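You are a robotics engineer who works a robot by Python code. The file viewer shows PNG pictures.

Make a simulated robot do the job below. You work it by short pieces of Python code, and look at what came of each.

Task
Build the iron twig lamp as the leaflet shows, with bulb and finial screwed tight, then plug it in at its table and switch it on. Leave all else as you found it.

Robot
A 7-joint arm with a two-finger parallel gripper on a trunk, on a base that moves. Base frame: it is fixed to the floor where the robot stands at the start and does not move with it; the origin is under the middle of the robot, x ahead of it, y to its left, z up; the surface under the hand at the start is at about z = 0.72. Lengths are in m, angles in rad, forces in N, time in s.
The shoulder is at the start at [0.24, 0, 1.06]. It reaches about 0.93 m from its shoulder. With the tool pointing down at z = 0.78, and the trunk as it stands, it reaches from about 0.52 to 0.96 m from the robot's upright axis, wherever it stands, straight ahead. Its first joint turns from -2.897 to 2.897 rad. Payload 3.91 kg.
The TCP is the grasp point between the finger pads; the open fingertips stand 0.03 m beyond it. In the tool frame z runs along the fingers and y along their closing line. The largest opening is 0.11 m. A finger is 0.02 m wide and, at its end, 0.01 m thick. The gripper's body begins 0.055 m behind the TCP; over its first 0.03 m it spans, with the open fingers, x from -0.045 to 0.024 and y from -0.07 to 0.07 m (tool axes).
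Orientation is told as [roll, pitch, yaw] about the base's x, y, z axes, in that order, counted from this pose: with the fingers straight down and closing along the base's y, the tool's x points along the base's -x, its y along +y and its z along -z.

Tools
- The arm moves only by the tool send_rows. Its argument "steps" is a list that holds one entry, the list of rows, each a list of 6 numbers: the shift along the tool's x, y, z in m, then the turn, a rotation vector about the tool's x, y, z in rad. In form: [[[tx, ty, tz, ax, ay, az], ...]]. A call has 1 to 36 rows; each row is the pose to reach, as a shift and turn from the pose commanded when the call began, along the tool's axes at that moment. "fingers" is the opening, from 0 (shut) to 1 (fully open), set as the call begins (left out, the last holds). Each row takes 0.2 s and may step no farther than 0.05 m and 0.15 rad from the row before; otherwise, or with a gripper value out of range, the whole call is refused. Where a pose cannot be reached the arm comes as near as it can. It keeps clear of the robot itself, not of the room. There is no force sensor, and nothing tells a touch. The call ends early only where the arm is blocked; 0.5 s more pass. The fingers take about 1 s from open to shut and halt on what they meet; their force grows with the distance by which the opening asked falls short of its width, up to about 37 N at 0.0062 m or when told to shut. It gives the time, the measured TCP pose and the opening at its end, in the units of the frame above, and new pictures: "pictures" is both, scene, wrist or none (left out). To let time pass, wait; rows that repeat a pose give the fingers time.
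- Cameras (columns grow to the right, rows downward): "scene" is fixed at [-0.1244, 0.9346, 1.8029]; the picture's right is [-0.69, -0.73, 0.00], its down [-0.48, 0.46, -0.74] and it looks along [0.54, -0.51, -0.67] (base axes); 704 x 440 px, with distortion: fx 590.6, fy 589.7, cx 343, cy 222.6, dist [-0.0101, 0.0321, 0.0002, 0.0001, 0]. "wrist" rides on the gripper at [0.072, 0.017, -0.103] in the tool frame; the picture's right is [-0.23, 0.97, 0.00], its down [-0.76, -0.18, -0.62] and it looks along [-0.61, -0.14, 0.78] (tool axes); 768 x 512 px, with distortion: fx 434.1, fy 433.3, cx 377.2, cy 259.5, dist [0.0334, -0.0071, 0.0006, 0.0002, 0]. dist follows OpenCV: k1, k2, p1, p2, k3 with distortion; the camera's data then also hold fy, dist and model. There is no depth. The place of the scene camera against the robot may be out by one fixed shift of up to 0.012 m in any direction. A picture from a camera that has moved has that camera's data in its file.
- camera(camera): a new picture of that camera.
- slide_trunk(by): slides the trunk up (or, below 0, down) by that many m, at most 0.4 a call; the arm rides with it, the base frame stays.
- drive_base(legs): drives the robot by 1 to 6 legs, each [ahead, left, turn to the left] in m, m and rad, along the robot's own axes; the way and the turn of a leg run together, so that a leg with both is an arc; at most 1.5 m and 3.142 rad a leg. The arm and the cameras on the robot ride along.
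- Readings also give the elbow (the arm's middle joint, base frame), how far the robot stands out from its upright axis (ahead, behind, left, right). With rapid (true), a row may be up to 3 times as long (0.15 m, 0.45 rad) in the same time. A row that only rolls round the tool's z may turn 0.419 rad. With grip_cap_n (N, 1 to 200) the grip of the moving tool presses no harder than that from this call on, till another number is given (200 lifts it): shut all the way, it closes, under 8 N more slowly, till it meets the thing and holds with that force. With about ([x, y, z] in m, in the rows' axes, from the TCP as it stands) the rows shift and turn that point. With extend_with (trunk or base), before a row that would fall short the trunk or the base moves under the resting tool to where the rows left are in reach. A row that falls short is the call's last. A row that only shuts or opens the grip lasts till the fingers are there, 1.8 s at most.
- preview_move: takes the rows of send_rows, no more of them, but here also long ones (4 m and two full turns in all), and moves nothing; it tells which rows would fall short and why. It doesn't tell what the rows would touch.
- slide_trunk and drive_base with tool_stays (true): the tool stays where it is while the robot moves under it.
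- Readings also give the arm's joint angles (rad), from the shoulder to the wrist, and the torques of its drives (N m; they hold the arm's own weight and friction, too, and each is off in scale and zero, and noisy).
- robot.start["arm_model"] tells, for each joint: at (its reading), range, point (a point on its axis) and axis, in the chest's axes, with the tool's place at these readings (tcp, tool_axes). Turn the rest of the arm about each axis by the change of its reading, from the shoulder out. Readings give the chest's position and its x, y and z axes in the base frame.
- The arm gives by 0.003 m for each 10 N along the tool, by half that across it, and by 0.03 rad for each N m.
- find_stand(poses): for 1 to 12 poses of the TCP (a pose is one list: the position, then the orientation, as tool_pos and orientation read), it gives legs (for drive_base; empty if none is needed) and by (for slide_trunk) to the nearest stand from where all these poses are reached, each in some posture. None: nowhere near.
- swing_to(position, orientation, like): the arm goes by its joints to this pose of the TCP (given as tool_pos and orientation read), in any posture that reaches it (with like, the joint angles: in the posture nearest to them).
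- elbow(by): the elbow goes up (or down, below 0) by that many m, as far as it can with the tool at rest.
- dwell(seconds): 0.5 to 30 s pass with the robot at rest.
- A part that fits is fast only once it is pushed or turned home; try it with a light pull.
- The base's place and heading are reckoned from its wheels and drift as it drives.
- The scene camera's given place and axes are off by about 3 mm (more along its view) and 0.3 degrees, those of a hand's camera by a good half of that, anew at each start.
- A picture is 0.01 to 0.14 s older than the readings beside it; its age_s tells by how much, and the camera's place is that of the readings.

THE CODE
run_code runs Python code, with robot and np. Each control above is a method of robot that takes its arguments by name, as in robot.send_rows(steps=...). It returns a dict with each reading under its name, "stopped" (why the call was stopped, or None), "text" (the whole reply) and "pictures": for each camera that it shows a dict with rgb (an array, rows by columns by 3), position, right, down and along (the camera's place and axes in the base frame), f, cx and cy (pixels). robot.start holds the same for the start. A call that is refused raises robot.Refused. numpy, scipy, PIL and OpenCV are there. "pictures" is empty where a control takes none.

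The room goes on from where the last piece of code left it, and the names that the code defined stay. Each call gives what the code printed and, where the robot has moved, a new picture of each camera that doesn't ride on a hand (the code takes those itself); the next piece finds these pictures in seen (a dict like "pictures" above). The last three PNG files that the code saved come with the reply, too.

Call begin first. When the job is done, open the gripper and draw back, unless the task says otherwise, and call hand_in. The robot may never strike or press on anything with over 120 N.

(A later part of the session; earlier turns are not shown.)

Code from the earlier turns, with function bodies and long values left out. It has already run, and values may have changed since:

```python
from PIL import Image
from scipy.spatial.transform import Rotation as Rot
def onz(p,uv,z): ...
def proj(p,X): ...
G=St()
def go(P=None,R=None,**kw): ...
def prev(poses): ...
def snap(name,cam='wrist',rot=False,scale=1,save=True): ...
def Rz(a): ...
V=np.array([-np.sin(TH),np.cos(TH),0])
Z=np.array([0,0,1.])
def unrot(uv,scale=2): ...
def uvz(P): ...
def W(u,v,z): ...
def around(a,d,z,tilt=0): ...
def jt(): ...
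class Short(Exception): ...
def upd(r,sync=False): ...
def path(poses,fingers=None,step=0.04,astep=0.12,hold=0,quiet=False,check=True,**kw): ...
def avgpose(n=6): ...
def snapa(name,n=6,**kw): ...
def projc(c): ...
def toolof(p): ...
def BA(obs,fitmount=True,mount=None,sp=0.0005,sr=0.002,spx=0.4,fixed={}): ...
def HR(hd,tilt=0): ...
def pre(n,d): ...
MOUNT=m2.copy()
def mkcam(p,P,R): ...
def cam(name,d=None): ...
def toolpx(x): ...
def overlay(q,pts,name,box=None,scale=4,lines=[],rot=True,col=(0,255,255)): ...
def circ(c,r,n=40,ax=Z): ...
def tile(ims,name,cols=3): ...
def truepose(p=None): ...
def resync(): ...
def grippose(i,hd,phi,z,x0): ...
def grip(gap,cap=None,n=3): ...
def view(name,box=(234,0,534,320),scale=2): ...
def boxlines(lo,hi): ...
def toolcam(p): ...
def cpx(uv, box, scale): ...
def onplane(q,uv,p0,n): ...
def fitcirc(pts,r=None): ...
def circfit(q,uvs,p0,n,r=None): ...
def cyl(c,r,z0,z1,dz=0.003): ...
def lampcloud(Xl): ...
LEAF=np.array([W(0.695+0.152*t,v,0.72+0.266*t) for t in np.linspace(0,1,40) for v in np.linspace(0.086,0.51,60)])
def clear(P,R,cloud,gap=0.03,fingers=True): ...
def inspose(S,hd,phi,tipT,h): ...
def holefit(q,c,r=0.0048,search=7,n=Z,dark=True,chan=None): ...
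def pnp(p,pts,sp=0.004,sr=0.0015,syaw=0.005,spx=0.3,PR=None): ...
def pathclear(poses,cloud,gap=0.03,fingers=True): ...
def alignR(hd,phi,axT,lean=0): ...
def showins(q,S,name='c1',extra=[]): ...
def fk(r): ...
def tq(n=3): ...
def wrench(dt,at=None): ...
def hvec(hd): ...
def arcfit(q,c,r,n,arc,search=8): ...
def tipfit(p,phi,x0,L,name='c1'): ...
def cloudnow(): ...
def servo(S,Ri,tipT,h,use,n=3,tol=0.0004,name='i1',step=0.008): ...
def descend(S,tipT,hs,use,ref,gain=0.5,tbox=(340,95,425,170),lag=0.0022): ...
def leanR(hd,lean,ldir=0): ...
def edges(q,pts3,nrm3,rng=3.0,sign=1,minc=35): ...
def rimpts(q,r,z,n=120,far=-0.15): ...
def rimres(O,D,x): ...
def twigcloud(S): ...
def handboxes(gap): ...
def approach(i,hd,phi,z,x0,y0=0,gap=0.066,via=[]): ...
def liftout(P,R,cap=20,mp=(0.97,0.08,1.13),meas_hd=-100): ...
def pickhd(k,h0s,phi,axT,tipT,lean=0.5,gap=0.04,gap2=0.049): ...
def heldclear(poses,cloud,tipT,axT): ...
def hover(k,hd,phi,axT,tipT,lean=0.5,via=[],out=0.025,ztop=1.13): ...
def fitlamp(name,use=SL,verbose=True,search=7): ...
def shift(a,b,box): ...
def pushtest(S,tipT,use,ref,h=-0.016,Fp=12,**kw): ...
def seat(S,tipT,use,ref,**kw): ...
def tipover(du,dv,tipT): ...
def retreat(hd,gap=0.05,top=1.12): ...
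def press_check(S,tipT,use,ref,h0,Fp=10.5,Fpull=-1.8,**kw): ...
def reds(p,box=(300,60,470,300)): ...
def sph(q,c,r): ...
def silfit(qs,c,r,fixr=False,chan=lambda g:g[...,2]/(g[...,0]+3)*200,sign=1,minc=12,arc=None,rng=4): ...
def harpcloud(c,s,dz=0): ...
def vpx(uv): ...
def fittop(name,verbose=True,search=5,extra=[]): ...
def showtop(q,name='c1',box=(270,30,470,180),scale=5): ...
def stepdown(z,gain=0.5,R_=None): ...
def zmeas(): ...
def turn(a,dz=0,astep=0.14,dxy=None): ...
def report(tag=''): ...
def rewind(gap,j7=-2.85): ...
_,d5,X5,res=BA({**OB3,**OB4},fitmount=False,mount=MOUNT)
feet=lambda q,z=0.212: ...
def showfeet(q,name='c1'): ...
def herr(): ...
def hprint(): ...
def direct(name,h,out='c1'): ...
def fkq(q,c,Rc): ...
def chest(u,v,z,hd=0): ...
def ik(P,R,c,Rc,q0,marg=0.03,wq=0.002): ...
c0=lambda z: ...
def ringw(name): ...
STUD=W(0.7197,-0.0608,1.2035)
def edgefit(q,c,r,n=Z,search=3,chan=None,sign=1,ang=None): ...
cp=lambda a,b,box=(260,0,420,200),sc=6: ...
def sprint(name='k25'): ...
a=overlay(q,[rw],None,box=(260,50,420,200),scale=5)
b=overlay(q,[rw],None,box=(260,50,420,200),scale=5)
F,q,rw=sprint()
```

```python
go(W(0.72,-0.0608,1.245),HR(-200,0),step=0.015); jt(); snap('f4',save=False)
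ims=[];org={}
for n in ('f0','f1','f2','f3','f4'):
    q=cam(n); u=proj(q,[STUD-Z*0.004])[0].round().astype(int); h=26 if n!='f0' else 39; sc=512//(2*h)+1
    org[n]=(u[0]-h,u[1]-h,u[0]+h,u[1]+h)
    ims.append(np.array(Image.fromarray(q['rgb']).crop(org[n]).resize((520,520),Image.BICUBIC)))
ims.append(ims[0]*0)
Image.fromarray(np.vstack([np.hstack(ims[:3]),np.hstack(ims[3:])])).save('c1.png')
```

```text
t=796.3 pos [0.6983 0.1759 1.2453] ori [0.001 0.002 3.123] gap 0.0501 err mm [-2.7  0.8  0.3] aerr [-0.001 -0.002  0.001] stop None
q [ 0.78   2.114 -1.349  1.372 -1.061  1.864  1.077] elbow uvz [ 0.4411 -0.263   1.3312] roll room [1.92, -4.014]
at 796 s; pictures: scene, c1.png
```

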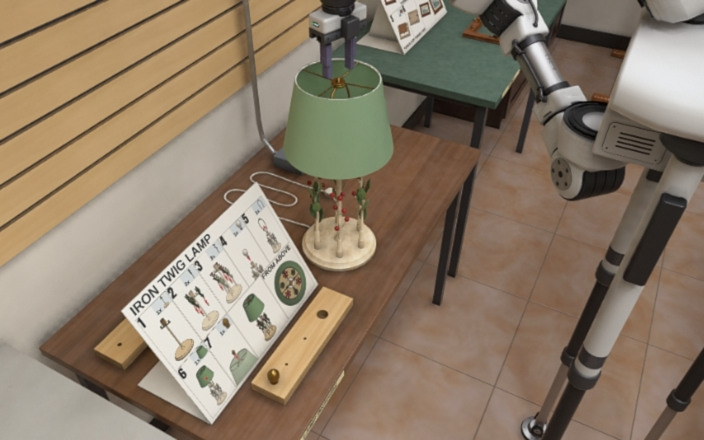

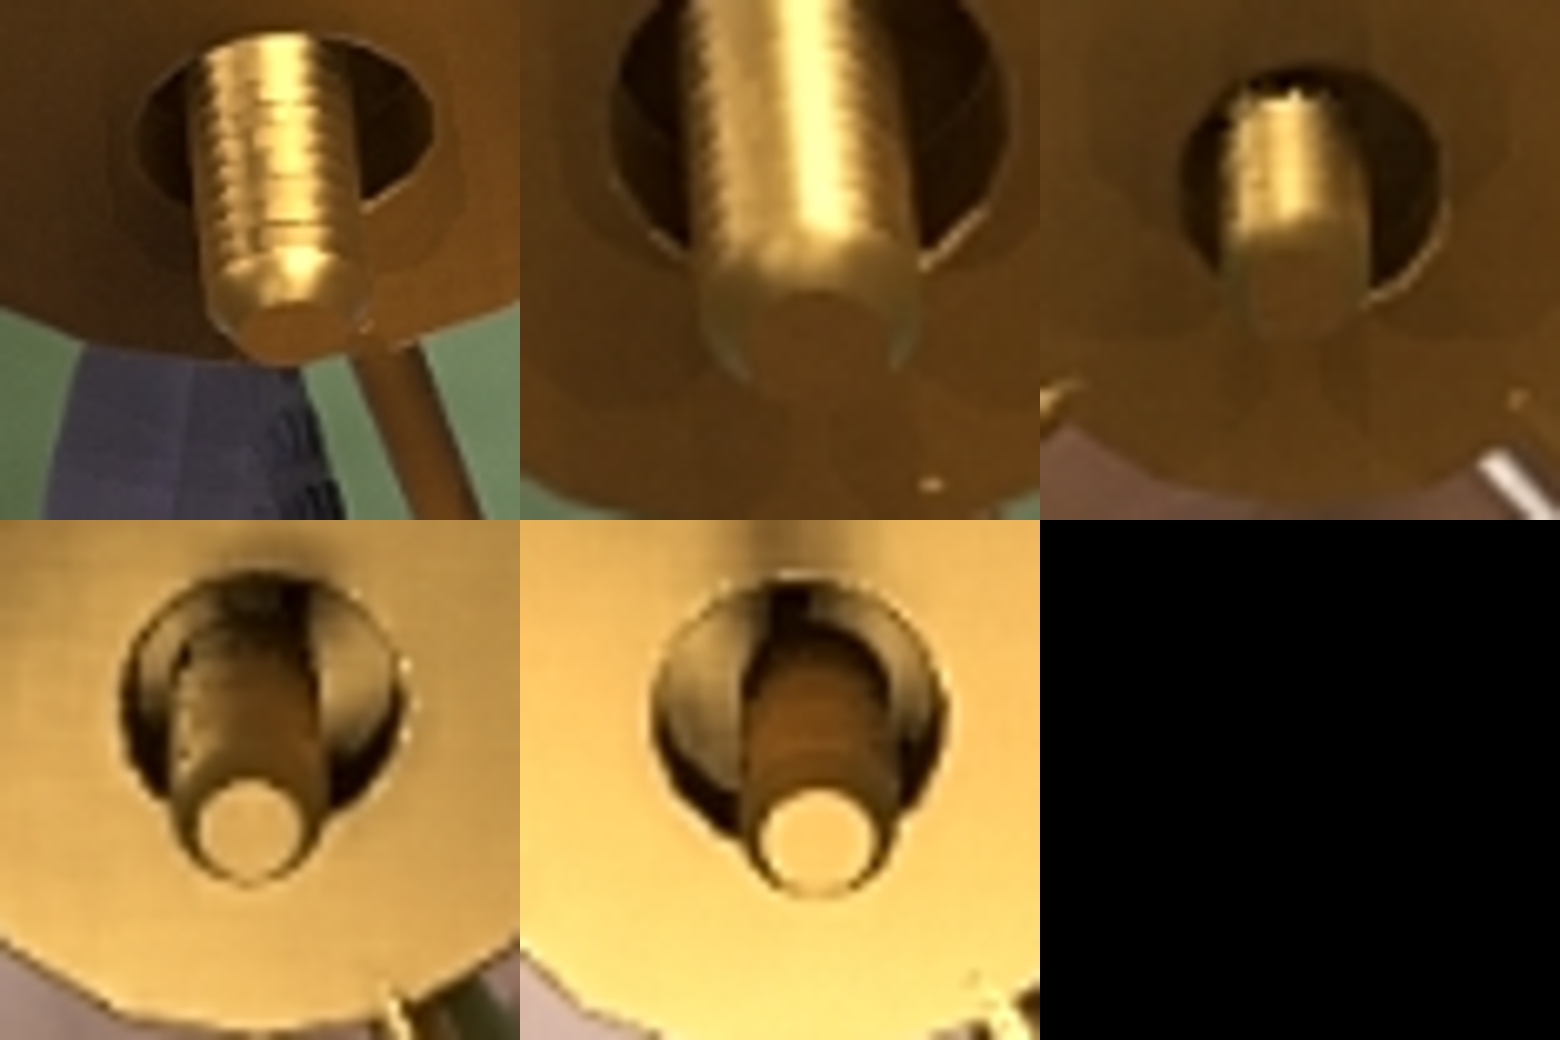

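```python
pk={'f0':((293,333),(286,133)),'f1':((298,347),(292,133)),'f2':((256,293),(272,188)),'f3':((250,311),(263,184)),'f4':((297,322),(280,193))}
ob={}
for n,(a,b) in pk.items():
    x0,y0,x1,y1=org[n]; s_=520/(x1-x0)
    ob[n]={'top':(np.array(a)+.5)/s_-.5+[x0,y0],'hole':(np.array(b)+.5)/s_-.5+[x0,y0]}
m,ds,X7,res=BA(ob,fitmount=False,mount=MOUNT)
print({k:uvz(v).round(4) for k,v in X7.items()}); print({v:(np.abs(res[v]).max().round(2),(ds[v]*1000).round(1)) for v in res})
SHADE=np.vstack([circ(np.r_[X7['hole'][:2],z],r,48) for z,r in zip(np.linspace(1.032,1.203,8),np.linspace(0.126,0.091,8))])
def armclear(q,c,Rc,cloud):
    pts,p,r=fkq(q,c,Rc); segs=[(pts[1],pts[3],0.065),(pts[3],pts[5],0.055),(pts[3],pts[3],0.08),(pts[5],pts[5],0.065)]
    out=[]
    for a,b,rad in segs:
        L=a+np.outer(np.linspace(0,1,25),b-a); out.append(np.linalg.norm(L[:,None]-cloud[None],axis=2).min()-rad)
    return np.round(out,3)
def nowclear(cloud=None): return armclear(G.r['joint angles'],np.array(G.r['chest position']),np.array(G.r['chest axes']).T,SHADE if cloud is None else cloud)
print(nowclear())
for bu,bv in ((-0.04,0.25),(-0.04,0.35),(-0.04,0.45),(-0.1,0.4)):
    c,Rc=chest(bu,bv,1.14)
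    q_,e,pts=ik(W(0.636,0.38,0.785),HR(0,0),c,Rc,np.array([0.9,1.4,-1.6,1.9,-1.5,1.3,-2.2]))
    print(bu,bv,q_.round(2),round(e,4),uvz(pts[3]).round(2),armclear(q_,c,Rc,SHADE))
```

```text
{'hole': array([ 0.72  , -0.0602,  1.194 ]), 'top': array([ 0.719 , -0.0604,  1.2031])}
{'f0': (np.float64(0.33), array([ 0.2, -0.7, -0.1, -0.1, -0.3,  0.3])), 'f1': (np.float64(0.58), array([-0.3, -0.4, -0.1, -0.3,  0.6,  0.2])), 'f2': (np.float64(0.17), array([ 0.1,  0.1,  0. ,  0. , -0.2, -0. ])), 'f3': (np.float64(0.3), array([ 0. , -0. ,  0. , -0.1, -0.2, -0. ])), 'f4': (np.float64(0.38), array([-0.1,  1.1,  0.1,  1. ,  0.1,  0. ]))}
[0.217 0.15  0.203 0.198]
-0.04 0.25 [ 0.68  1.39 -1.84  1.89 -1.83  1.38 -1.88] 0.0 [0.5  0.06 1.07] [0.067 0.077 0.052 0.26 ]
-0.04 0.35 [ 0.92  1.43 -1.88  1.95 -1.82  1.34 -2.06] 0.0 [0.44 0.09 1.08] [0.131 0.137 0.116 0.26 ]
-0.04 0.45 [ 1.12  1.47 -1.9   1.93 -1.78  1.3  -2.29] 0.0 [0.38 0.14 1.09] [0.209 0.199 0.194 0.26 ]
-0.1 0.4 [ 0.91  1.44 -1.85  1.73 -1.75  1.32 -2.28] 0.0 [0.38 0.14 1.08] [0.206 0.197 0.191 0.26 ]
at 796 s; pictures: none, as the robot has not moved
```

```python
go(W(0.70,-0.0608,1.255),HR(-100,0),step=0.015,quiet=True)
go(W(0.70,-0.0608,1.265),HR(-20,8),step=0.015); jt()
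r=upd(robot.drive_base(legs=[[0,0.45,0]])); print(r['robot x, y, heading'],r['stopped']); resync(); print(uvz(G.P)); jt()
go(W(0.60,0.38,1.05),HR(-10,8),step=0.03); print(nowclear())
go(W(0.60,0.38,0.86),HR(0,10),step=0.03); print(nowclear()); jt()
snap('g0',rot=True,scale=2);
```

```text
t=802.7 pos [0.6802 0.1696 1.2671] ori [-0.005 -0.141 -0.016] gap 0.0501 err mm [-1.9  1.   2.1] aerr [-0.005 -0.001  0.003] stop None
q [ 0.796  1.988 -1.108  1.51  -1.285  1.976 -1.943] elbow uvz [ 0.4505 -0.2799  1.3005] roll room [4.887, -1.047]
[-0.1618, 0.3468, 0.337] None
[0.6971 0.3919 1.2664]
q [ 0.796  1.988 -1.108  1.51  -1.285  1.976 -1.941] elbow uvz [0.4509 0.1708 1.3011] roll room None
t=808.9 pos [0.4444 0.5574 1.049 ] ori [ 0.002 -0.146  0.154] gap 0.0501 err mm [-0.6  3.9 -1. ] aerr [ 0.003 -0.006 -0.   ] stop None
[0.192 0.2   0.177 0.318]
t=810.8 pos [0.4438 0.5565 0.8605] ori [ 0.003 -0.172  0.327] gap 0.0501 err mm [-1.2  3.   0.5] aerr [ 0.002  0.003 -0.002] stop None
[0.176 0.181 0.161 0.28 ]
q [ 1.131  1.487 -1.766  2.26  -1.92   1.403 -1.97 ] elbow uvz [0.3877 0.0721 1.103 ] roll room [5.236, -1.047]
at 811 s; pictures: scene, g0.png
```

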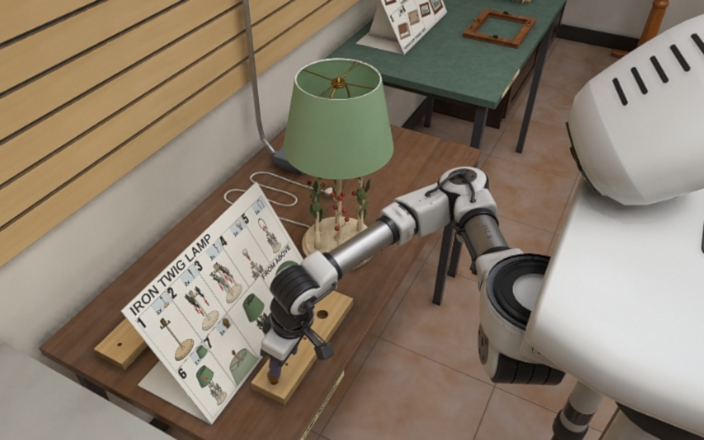

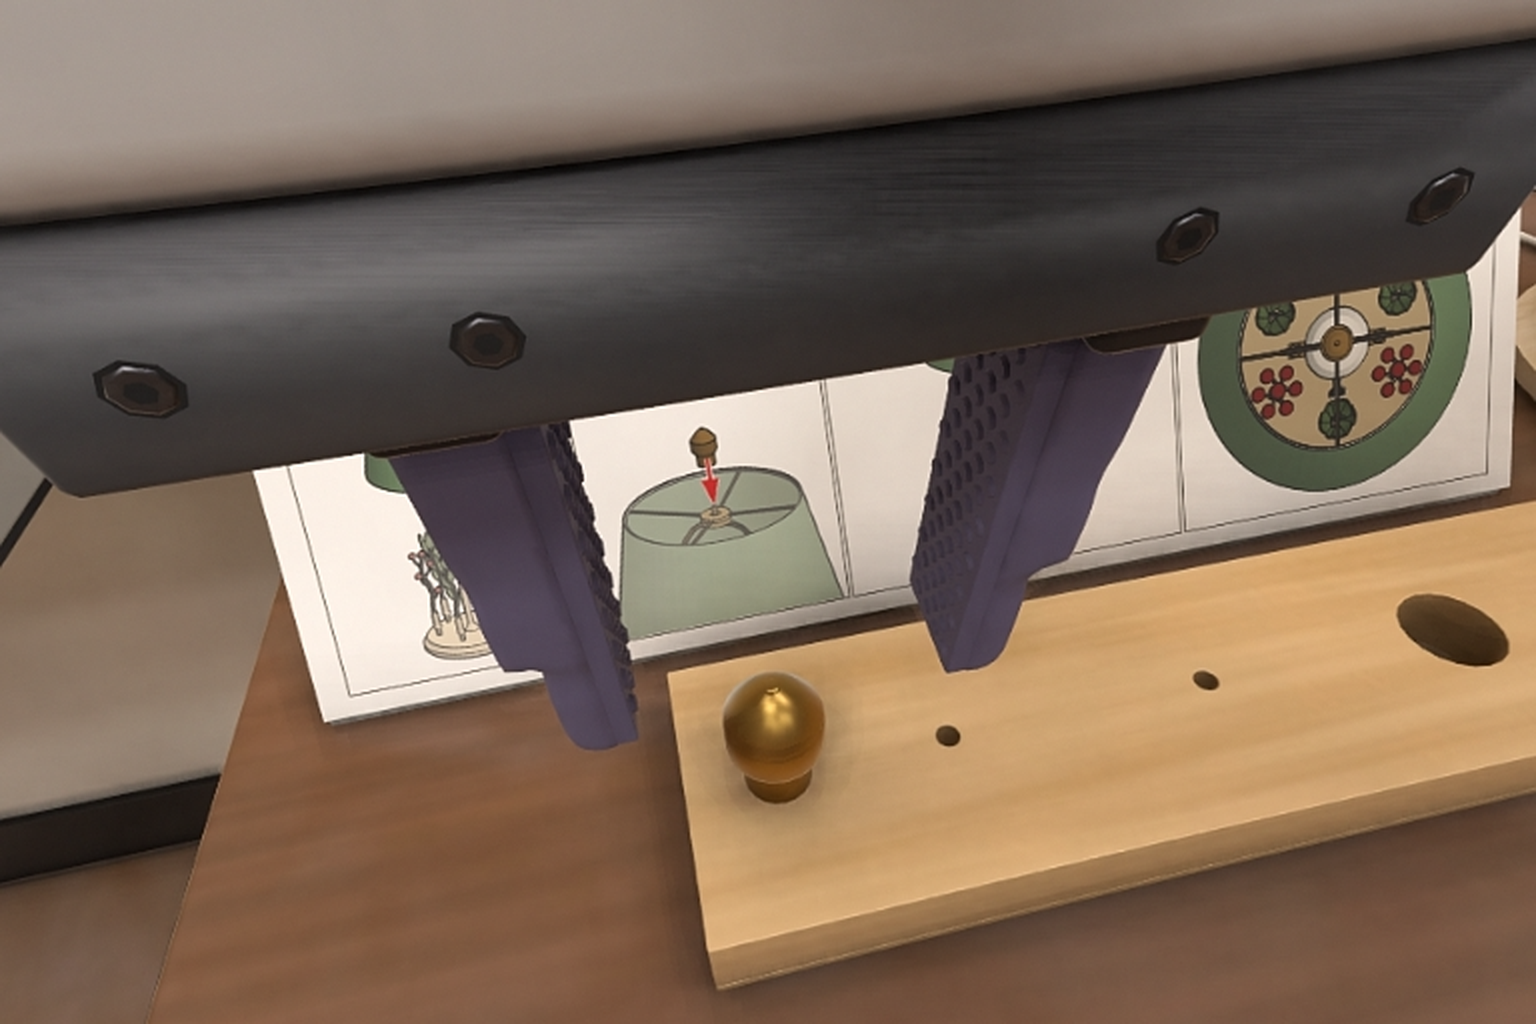

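```python
grip(0.06)
ps=[(W(0.595,0.38,0.805),HR(0,42))]
print(pathclear(ps,LEAF,0.06)); t=prev(ps)['text']
if t.startswith('every'): path(ps,step=0.02,astep=0.1); print(nowclear()); snap('g1',save=False)
ps=[(W(0.60,0.39,0.84),HR(0,10)),(W(0.615,0.40,0.83),HR(-65,12))]
print(pathclear(ps,LEAF,0.06)); path(ps,step=0.02); snap('g2',save=False)
ims=[];
for n in ('g0','g1','g2'):
    q=cam(n); u=proj(q,[X5['fin']])[0].round().astype(int); h=52
    org[n]=(u[0]-h,u[1]-h,u[0]+h,u[1]+h)
    ims.append(np.array(Image.fromarray(q['rgb']).crop(org[n]).resize((520,520),Image.BICUBIC))[::-1,::-1])
Image.fromarray(np.hstack(ims)).save('c1.png')
```

```text
gap asked 0.06 got 0.0603 None
0.09737616076224224
every row is in reach
t=813.6 pos [0.4406 0.5537 0.8079] ori [ 0.006 -0.708  0.325] gap 0.0603 err mm [0.3 1.8 2.9] aerr [-0.004  0.025 -0.   ] stop None
[0.195 0.204 0.18  0.328]
0.07003178014761202
t=817.1 pos [0.4523 0.5809 0.8326] ori [-0.024 -0.203 -0.8  ] gap 0.0603 err mm [-0.5  3.6  2.6] aerr [-0.012  0.021  0.001] stop None
at 817 s; pictures: scene, c1.png
```

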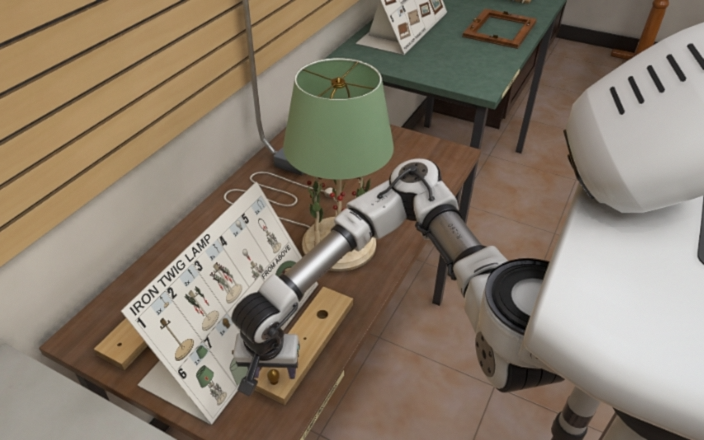

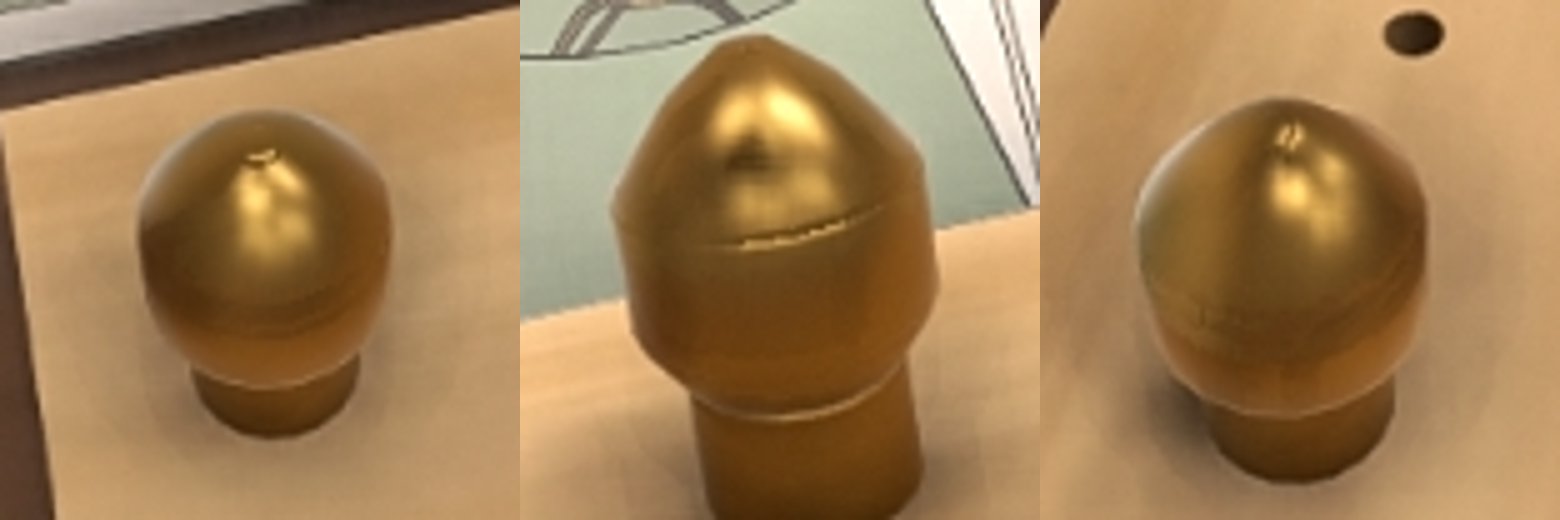

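```python
tp={'g0':(262,154),'g1':(238,40),'g2':(249,131)}
rp=lambda n,a:np.array([org[n][2]-1-((a[0]+.5)/5-.5),org[n][3]-1-((a[1]+.5)/5-.5)])
ob={n:{'tip':rp(n,a)} for n,a in tp.items()}
ob['g0']['h1']=unrot((948,736)); ob['g2']['h1']=rp('g2',(374,33))
m,ds,X8,res=BA(ob,fitmount=False,mount=MOUNT); print({k:uvz(v).round(4) for k,v in X8.items()},{v:np.abs(res[v]).max().round(2) for v in res})
FT=X8['tip']; fc=lambda z:np.r_[FT[:2],z]
prof=[(0.7445,0.009),(0.7545,0.009),(0.759,0.012),(0.769,0.012)]
ims=[]
for n in tp:
    q=cam(n,ds[n]); b=org[n]; ims.append(overlay(q,[FT],None,box=(b[0],b[1]-15,b[2],b[3]),scale=5,lines=[circ(fc(z),r) for z,r in prof]))
Image.fromarray(np.hstack(ims)).save('c1.png')
```

```text
{'h1': array([0.636 , 0.3318, 0.743 ]), 'tip': array([0.6352, 0.3796, 0.7815])} {'g0': np.float64(0.13), 'g1': np.float64(0.21), 'g2': np.float64(0.31)}
at 817 s; pictures: c1.png
```

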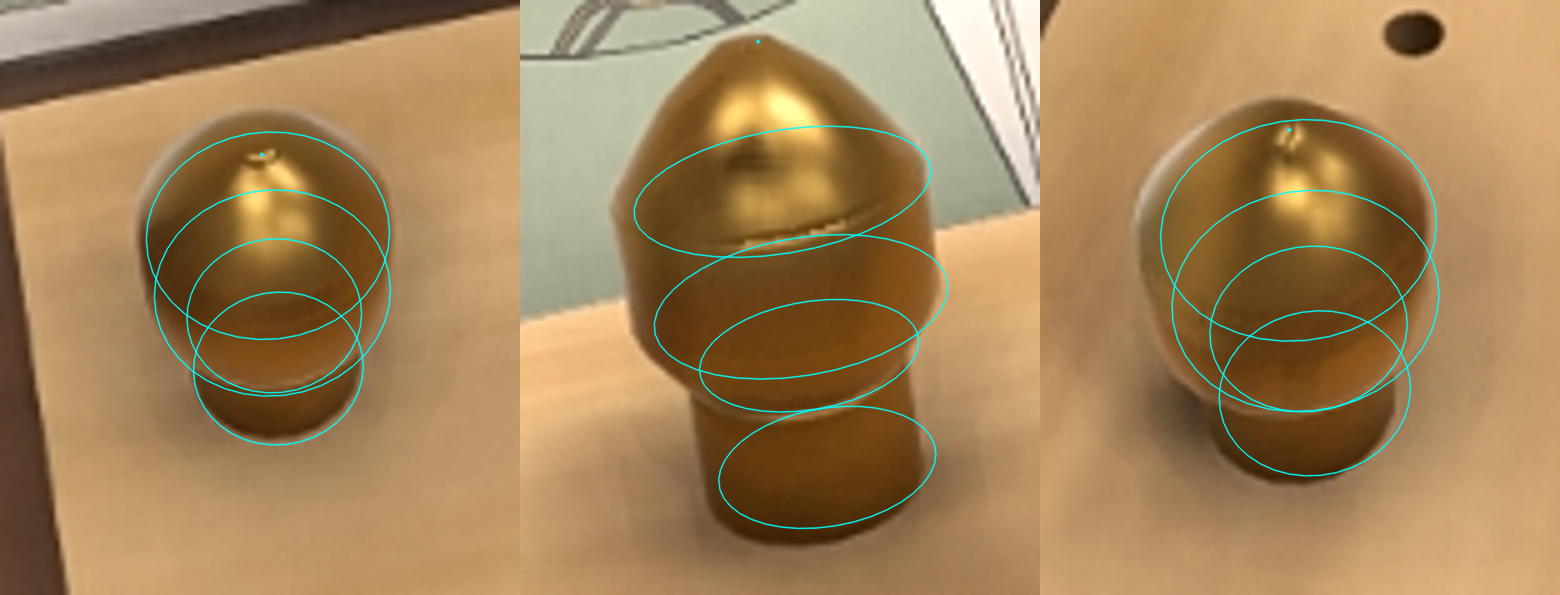

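```python
FC=W(0.6362,0.3804,0.0); fc=lambda z:FC+Z*z
prof=[(0.7437,0.009),(0.755,0.009),(0.7595,0.0125),(0.770,0.0125)]
grip(0.05)
ps=[(fc(0.83),HR(-65,0)),(fc(0.815),HR(-80,0))]; print(pathclear(ps,LEAF,0.05)); path(ps,step=0.01,hold=3); snap('g3',save=False)
ps=[(fc(0.815),HR(0,0))]; print(pathclear(ps,LEAF,0.05)); path(ps,hold=3); snap('g4',save=False); print(nowclear())
ims=[]
for n in ('g3','g4'):
    q=cam(n); u=proj(q,[fc(0.76)])[0].round().astype(int); b=(u[0]-60,u[1]-60,u[0]+60,u[1]+60); print(uvz(q['TP']))
    ims.append(overlay(q,[],None,box=b,scale=6,lines=[circ(fc(z),r) for z,r in prof]))
Image.fromarray(np.hstack(ims)).save('c1.png')
```

```text
gap asked 0.05 got 0.0502 None
0.048560626157906586
t=820.0 pos [0.4779 0.568  0.8173] ori [-0.023  0.005 -1.066] gap 0.0502 err mm [-1.3  2.4  2.3] aerr [-0.007  0.023  0.001] stop None
0.04834846847815421
t=823.1 pos [0.4784 0.5678 0.8171] ori [0.001 0.024 0.328] gap 0.0502 err mm [-0.8  2.2  2.1] aerr [-0.007  0.023 -0.001] stop None
[0.151 0.156 0.136 0.259]
[0.6368 0.3829 0.8174]
[0.6373 0.3813 0.8178]
at 823 s; pictures: scene, c1.png
```

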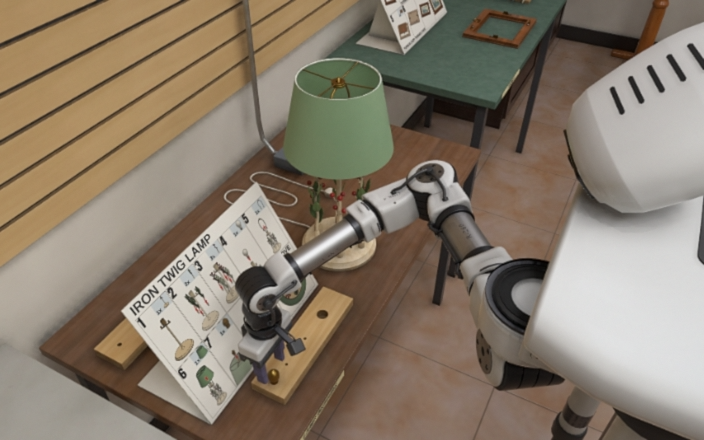

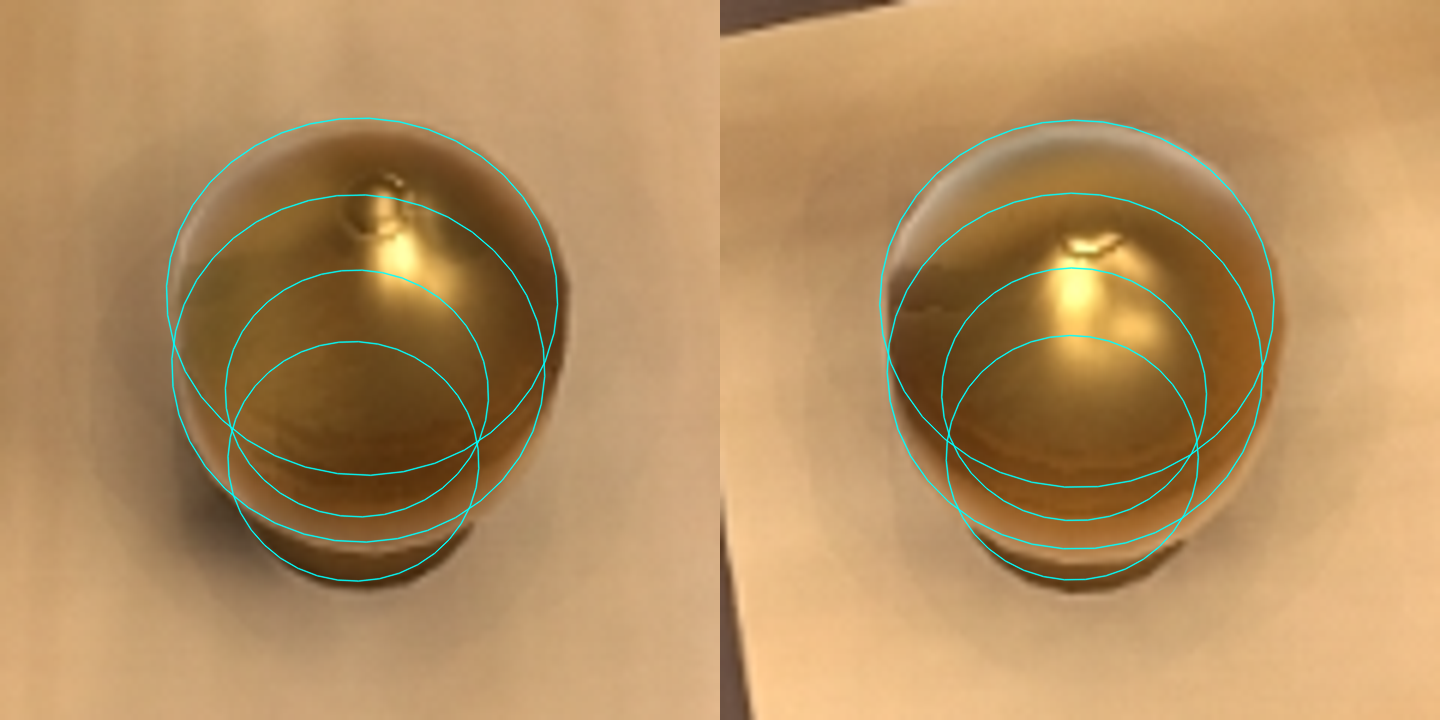

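```python
jt(); resync(); go(fc(0.812),HR(0,0),step=0.01,hold=2); jt()
Pt,Rt=truepose(); print(uvz(Pt-G.P)*1000,Rot.from_matrix(Rt@G.R.T).as_rotvec())
snap('g5',save=False); q=mkcam(G.pics['g5'],Pt,Rt); u=proj(q,[fc(0.76)])[0].round().astype(int); b=(u[0]-60,u[1]-60,u[0]+60,u[1]+60)
overlay(q,[],'c1',box=b,scale=7,lines=[circ(fc(z),r) for z,r in prof]);
```

```text
q [ 0.967  1.569 -1.864  1.981 -1.67   1.314 -2.112] elbow uvz [0.4352 0.1038 1.1226] roll room [5.236, -0.873]
t=823.8 pos [0.4779 0.5667 0.8124] ori [0.001 0.003 0.328] gap 0.0502 err mm [-1.3  1.1  0.4] aerr [-0.     0.003 -0.001] stop None
q [ 0.974  1.564 -1.876  1.995 -1.702  1.297 -2.096] elbow uvz [0.4326 0.0992 1.1182] roll room [5.411, -0.873]
[ 0.4243  0.2045 -0.3377] [-0.0009  0.0039 -0.0008]
at 824 s; pictures: scene, c1.png
```

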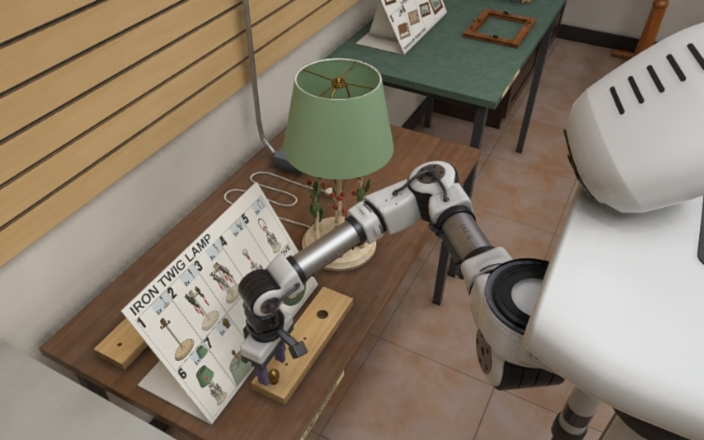

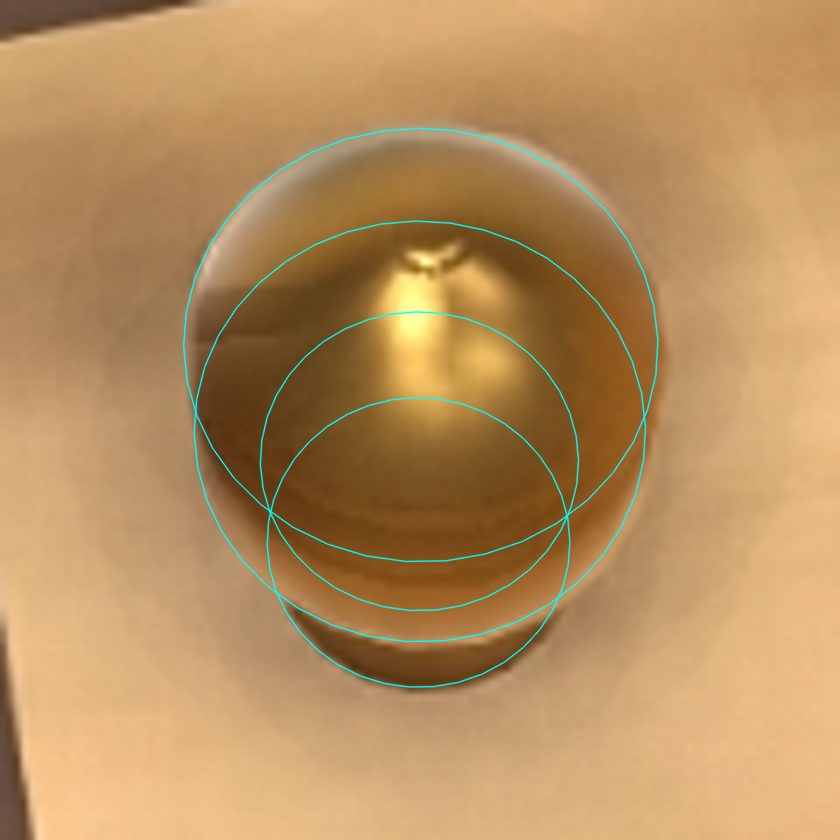

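```python
go(fc(0.7845)+W(-0.0004,-0.001,0),step=0.007,hold=2,fingers=0.036/0.11); Pt,Rt=truepose(); print(uvz(Pt-fc(0.7437))*1000,Rot.from_matrix(Rt@G.R.T).as_rotvec())
snap('g6',save=False); q6=mkcam(G.pics['g6'],Pt,Rt); G.t0=tq(2)
grip(0.0,cap=25,n=6); snap('g7',save=False)
go(G.P+Z*0.03,step=0.004,hold=1); print(wrench(tq(2)-G.t0)); snap('g8',save=False)
FB=Rt.T@(fc(0.7437)-Pt); print('finial base in tool',FB)
def finlines(FB): return [circ(FB+np.array([0,0,-(z-0.7437)]),r) for z,r in prof]
Image.fromarray(np.hstack([overlay(toolcam(G.pics[n]),[],None,box=(310,100,445,245),scale=4,lines=finlines(FB)) for n in ('g6','g7','g8')])).save('c1.png')
```

```text
t=825.1 pos [0.4781 0.5648 0.7853] ori [0.001 0.005 0.328] gap 0.0357 err mm [-1.   0.3  0.8] aerr [-0.001  0.005 -0.001] stop None
[-0.3033 -0.5946 41.1636] [-0.0002  0.0056 -0.0013]
gap asked 0.0 got 0.0238 None
t=830.1 pos [0.4779 0.565  0.8142] ori [0.001 0.003 0.328] gap 0.0238 err mm [-1.2  0.5 -0.3] aerr [-0.     0.003 -0.001] stop None
[-3.04 -0.72  0.69  0.12 -0.6  -0.01]
finial base in tool [-0.0005  0.0005  0.0412]
at 831 s; pictures: scene, c1.png
```

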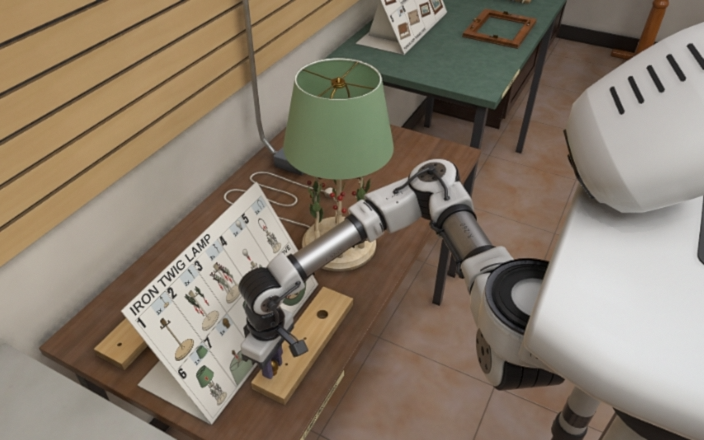

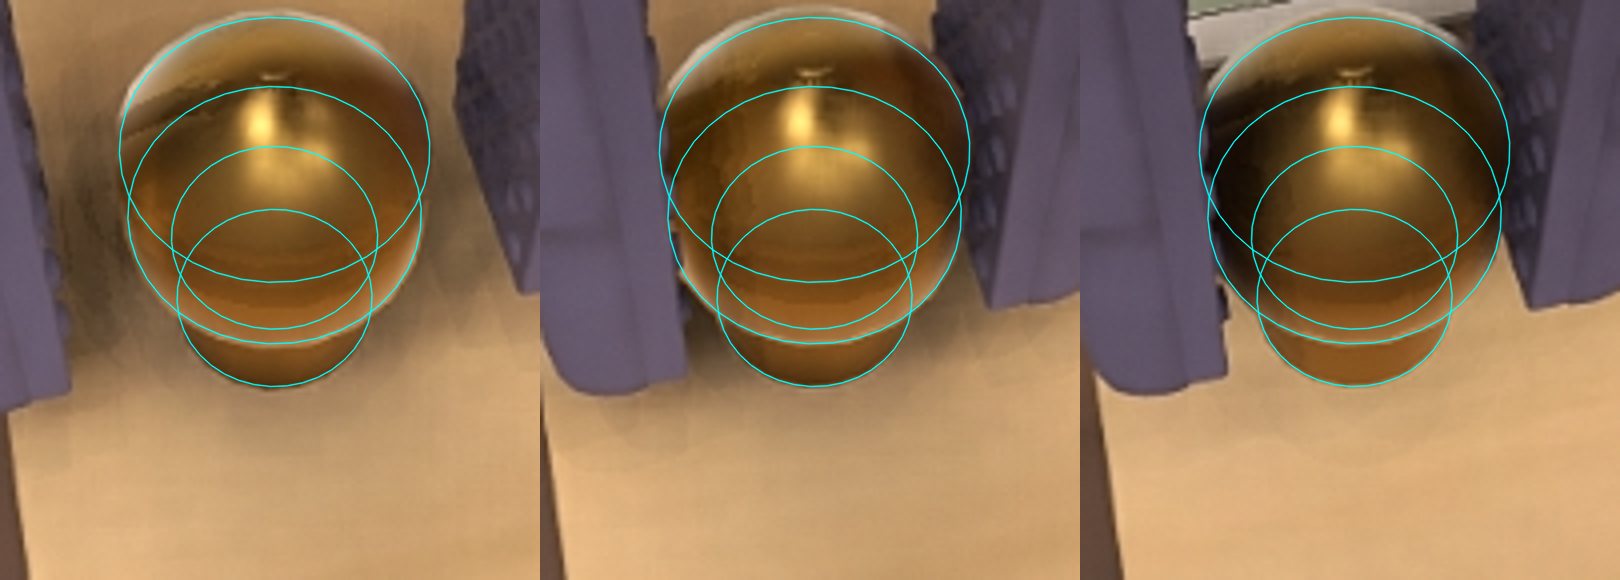

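```python
path([(W(0.62,0.38,1.05),HR(-10,3)),(W(0.70,0.33,1.27),HR(-10,8))],step=0.03); jt(); print(nowclear())
r=upd(robot.drive_base(legs=[[0,-0.45,0]])); print(r['robot x, y, heading'],r['stopped']); resync(); print(uvz(G.P))
ST=X7['top'].copy()
go(ST+Z*(0.0412+0.013),HR(20,0),step=0.01,astep=0.08,hold=2); jt(); print(nowclear())
def fview(name,out='c1',box=(300,40,450,240),sc=5):
    p=snap(name,save=False); Pt,Rt=truepose(p); q=mkcam(p,Pt+G.loff,Rt); fb=q['TP']+Rt@FB
    print('base-stud',(uvz(fb-ST)*1000).round(1),'tilt',(Rt[:2,2]*1000).round(1))
    return overlay(q,[ST],out,box=box,scale=sc,lines=[circ(ST,0.002),circ(X7['hole'],0.0055),circ(X7['hole'],0.015),circ(fb,0.009)]),q
G.loff=np.zeros(3); I,q=fview('g9')
```

```text
t=834.4 pos [0.5567 0.5394 1.2697] ori [ 0.001 -0.133  0.154] gap 0.0238 err mm [ 0.9  0.9 -0.3] aerr [-0.     0.007 -0.   ] stop None
q [ 0.963  2.103 -1.194  1.45  -1.152  1.866 -2.306] elbow uvz [0.403  0.1496 1.3248] roll room [5.236, -0.698]
[0.248 0.253 0.233 0.345]
[-0.0062, -0.0817, 0.333] None
[ 0.7058 -0.1203  1.2683]
t=840.3 pos [0.6979 0.1754 1.2587] ori [0.003 0.001 0.68 ] gap 0.0238 err mm [-2.   0.3  1.4] aerr [0.002 0.003 0.002] stop None
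q [ 0.742  2.051 -1.229  1.319 -1.147  1.984 -2.728] elbow uvz [ 0.4597 -0.2614  1.3055] roll room [5.76, -0.175]
[0.193 0.14  0.178 0.21 ]
base-stud [-0.4  0.2 13.2] tilt [-2.3  3.1]
at 840 s; pictures: scene, c1.png
```

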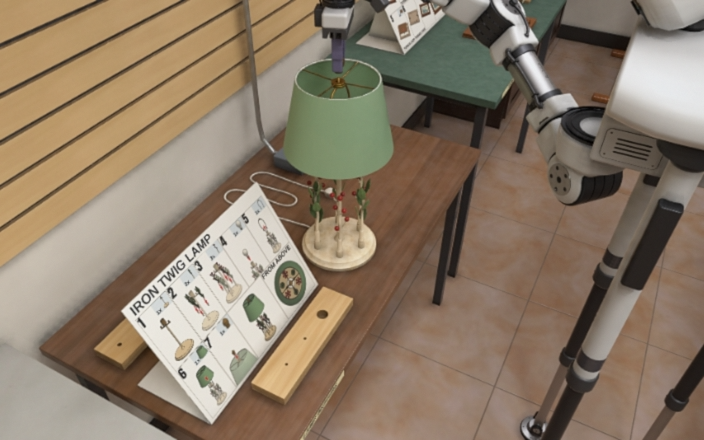

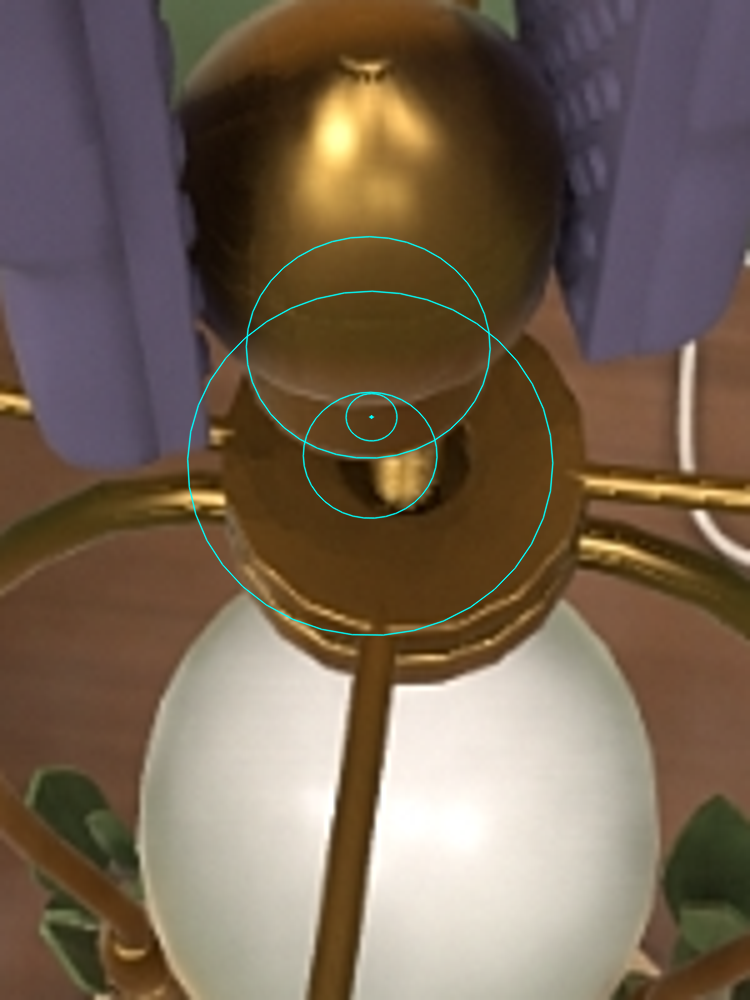

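```python
fp=lambda a,b,box=(300,40,450,240),sc=5:np.array([box[2]-1-((a+.5)/sc-.5),box[3]-1-((b+.5)/sc-.5)])
h=onz(q,fp(402,451),X7['hole'][2]); G.loff+=X7['hole']-h; print(uvz(G.loff)*1000)
def ferr():
    Pt,Rt=truepose(); return Pt+G.loff+Rt@FB-ST
e=ferr(); go(G.P-np.r_[e[:2],0]-Z*0.002,HR(-70,0),hold=2,quiet=True); a,q=fview('g10',None)
go(G.P,HR(-160,0),hold=2,quiet=True); b,q2=fview('g11',None)
Image.fromarray(np.hstack([a,b])).save('c1.png')
```

```text
[-0.5254  2.6232  0.    ]
base-stud [-0.9 -1.2 11.7] tilt [-1.1  0.4]
base-stud [-0.1 -2.  12.3] tilt [-1.7  3. ]
at 847 s; pictures: scene, c1.png
```

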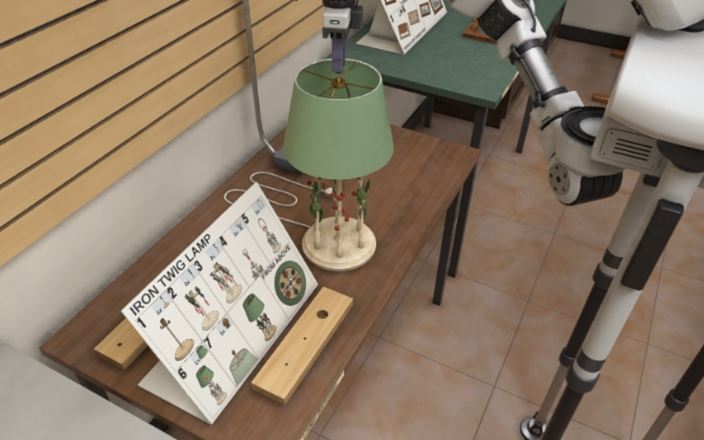

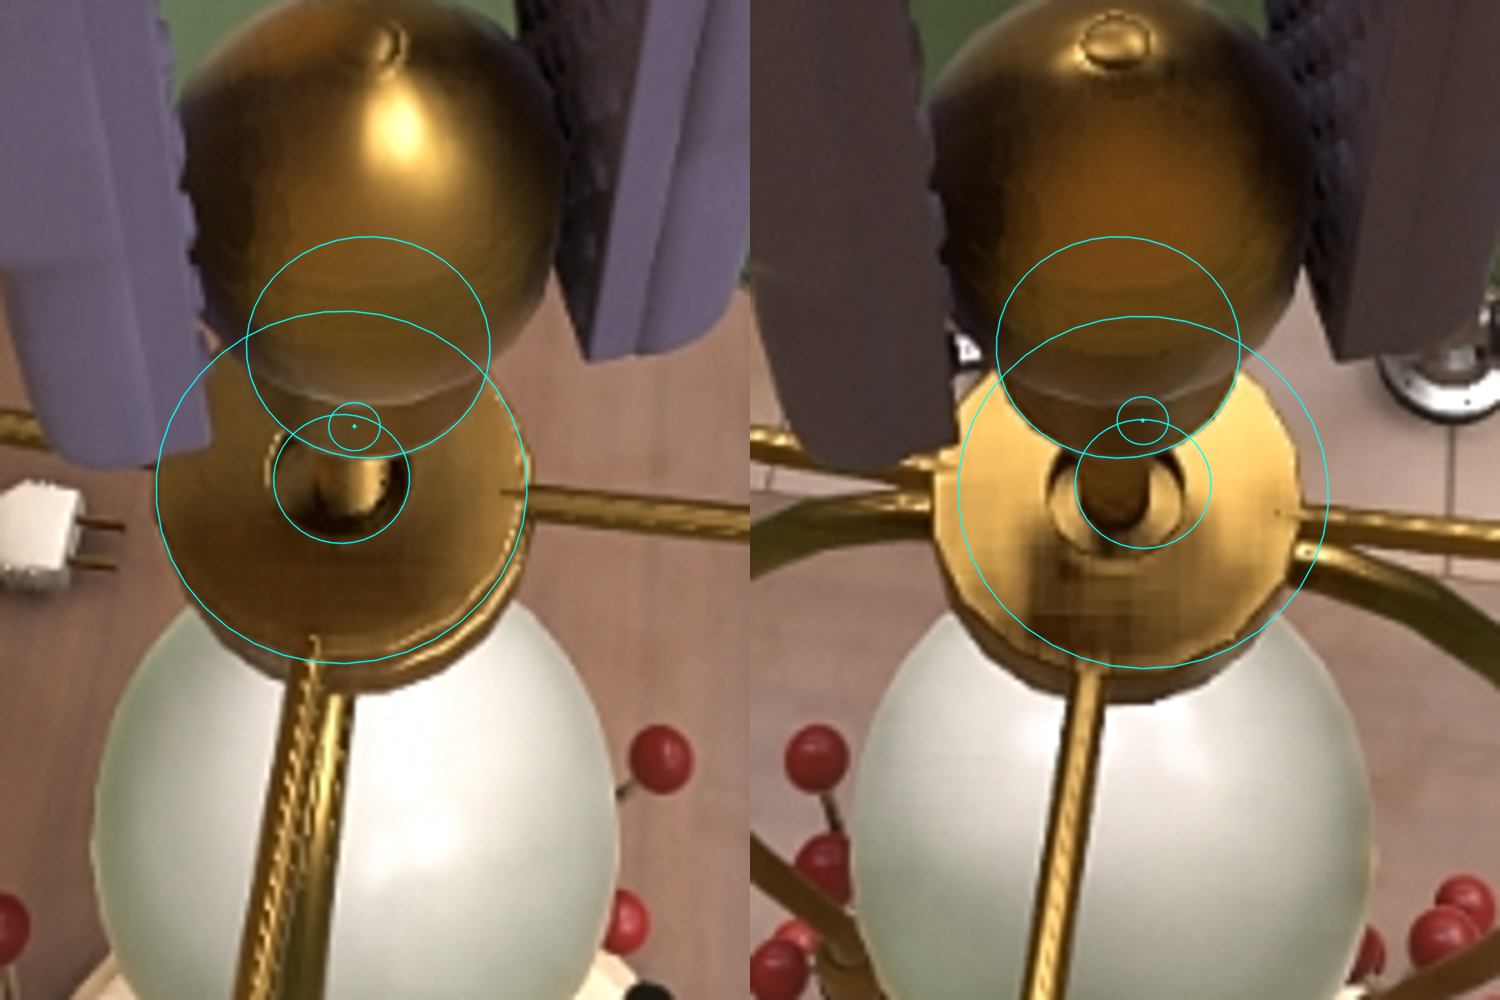

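```python
go(G.P+W(0.0008,0.0004,0),HR(25,0),quiet=True); go(G.P-Z*0.007,step=0.003,hold=2); jt()
def fdirect(name,out='c1',box=(325,95,430,200),sc=9):
    p=snap(name,save=False); Pt,Rt=truepose(p); t=toolcam(p); fb=Pt+Rt@FB; dz=fb[2]-ST[2]
    c=FB+Rt.T@(X7['hole']-ST-Z*dz); print('dz %.1f'%(dz*1000),'err by pose',(uvz(fb+G.loff-ST)*1000).round(1))
    G.fd=(t,c,Rt,box,sc)
    return overlay(t,[c],out,box=box,scale=sc,lines=[circ(c,0.0055),circ(c,0.015),circ(FB,0.009)])
fdirect('g12');
```

```text
Traceback (most recent call last):
  File "code147", line 2, in <module>
    go(G.P+W(0.0008,0.0004,0),HR(25,0),quiet=True); go(G.P-Z*0.007,step=0.003,hold=2); jt()
    ~~^^^^^^^^^^^^^^^^^^^^^^^^^^^^^^^^^^^^^^^^^^^^
  File "code3", line 43, in go
    return path([(G.P if P is None else P,G.R if R is None else R)],**kw)
  File "code12", line 18, in path
    if not t.startswith('every row'): raise Short('preview: '+t)
                                      ^^^^^^^^^^^^^^^^^^^^^^^^^^
Short: preview: would fall short: row 24 (row 24: joint 2, 7 at its end (1 is at the shoulder); short by 0.001 m and 0.157 rad; another posture of the arm reaches the last pose; with extend_with the robot looks for a place from which the rows are in reach)
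at 847 s; pictures: scene
```

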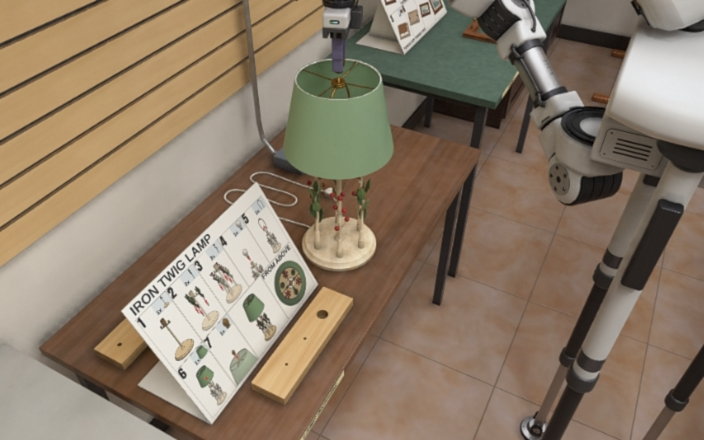

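```python
P1=G.P+W(0.0008,0.0004,0)
path([(P1,HR(-70,0)),(P1,HR(20,0))],quiet=True); go(G.P-Z*0.007,step=0.003,hold=2); jt()
def fdirect(name,out='c1',box=(325,95,430,200),sc=9):
    p=snap(name,save=False); Pt,Rt=truepose(p); t=toolcam(p); fb=Pt+Rt@FB; dz=fb[2]-ST[2]
    c=FB+Rt.T@(X7['hole']-ST-Z*dz); print('dz %.1f'%(dz*1000),'err by pose',(uvz(fb+G.loff-ST)*1000).round(1))
    G.fd=(t,c,Rt,box,sc)
    return overlay(t,[c],out,box=box,scale=sc,lines=[circ(c,0.0055),circ(c,0.015),circ(FB,0.009)])
fdirect('g12');
```

```text
t=854.4 pos [0.7005 0.1732 1.2487] ori [0.001 0.003 0.673] gap 0.0238 err mm [-1.8 -0.2  0.4] aerr [-0.001  0.003 -0.005] stop None
q [ 0.74   2.012 -1.204  1.339 -1.185  1.998 -2.712] elbow uvz [ 0.4645 -0.2652  1.2922] roll room [5.76, -0.175]
dz 4.4 err by pose [1.  0.1 4.4]
at 854 s; pictures: scene, c1.png
```

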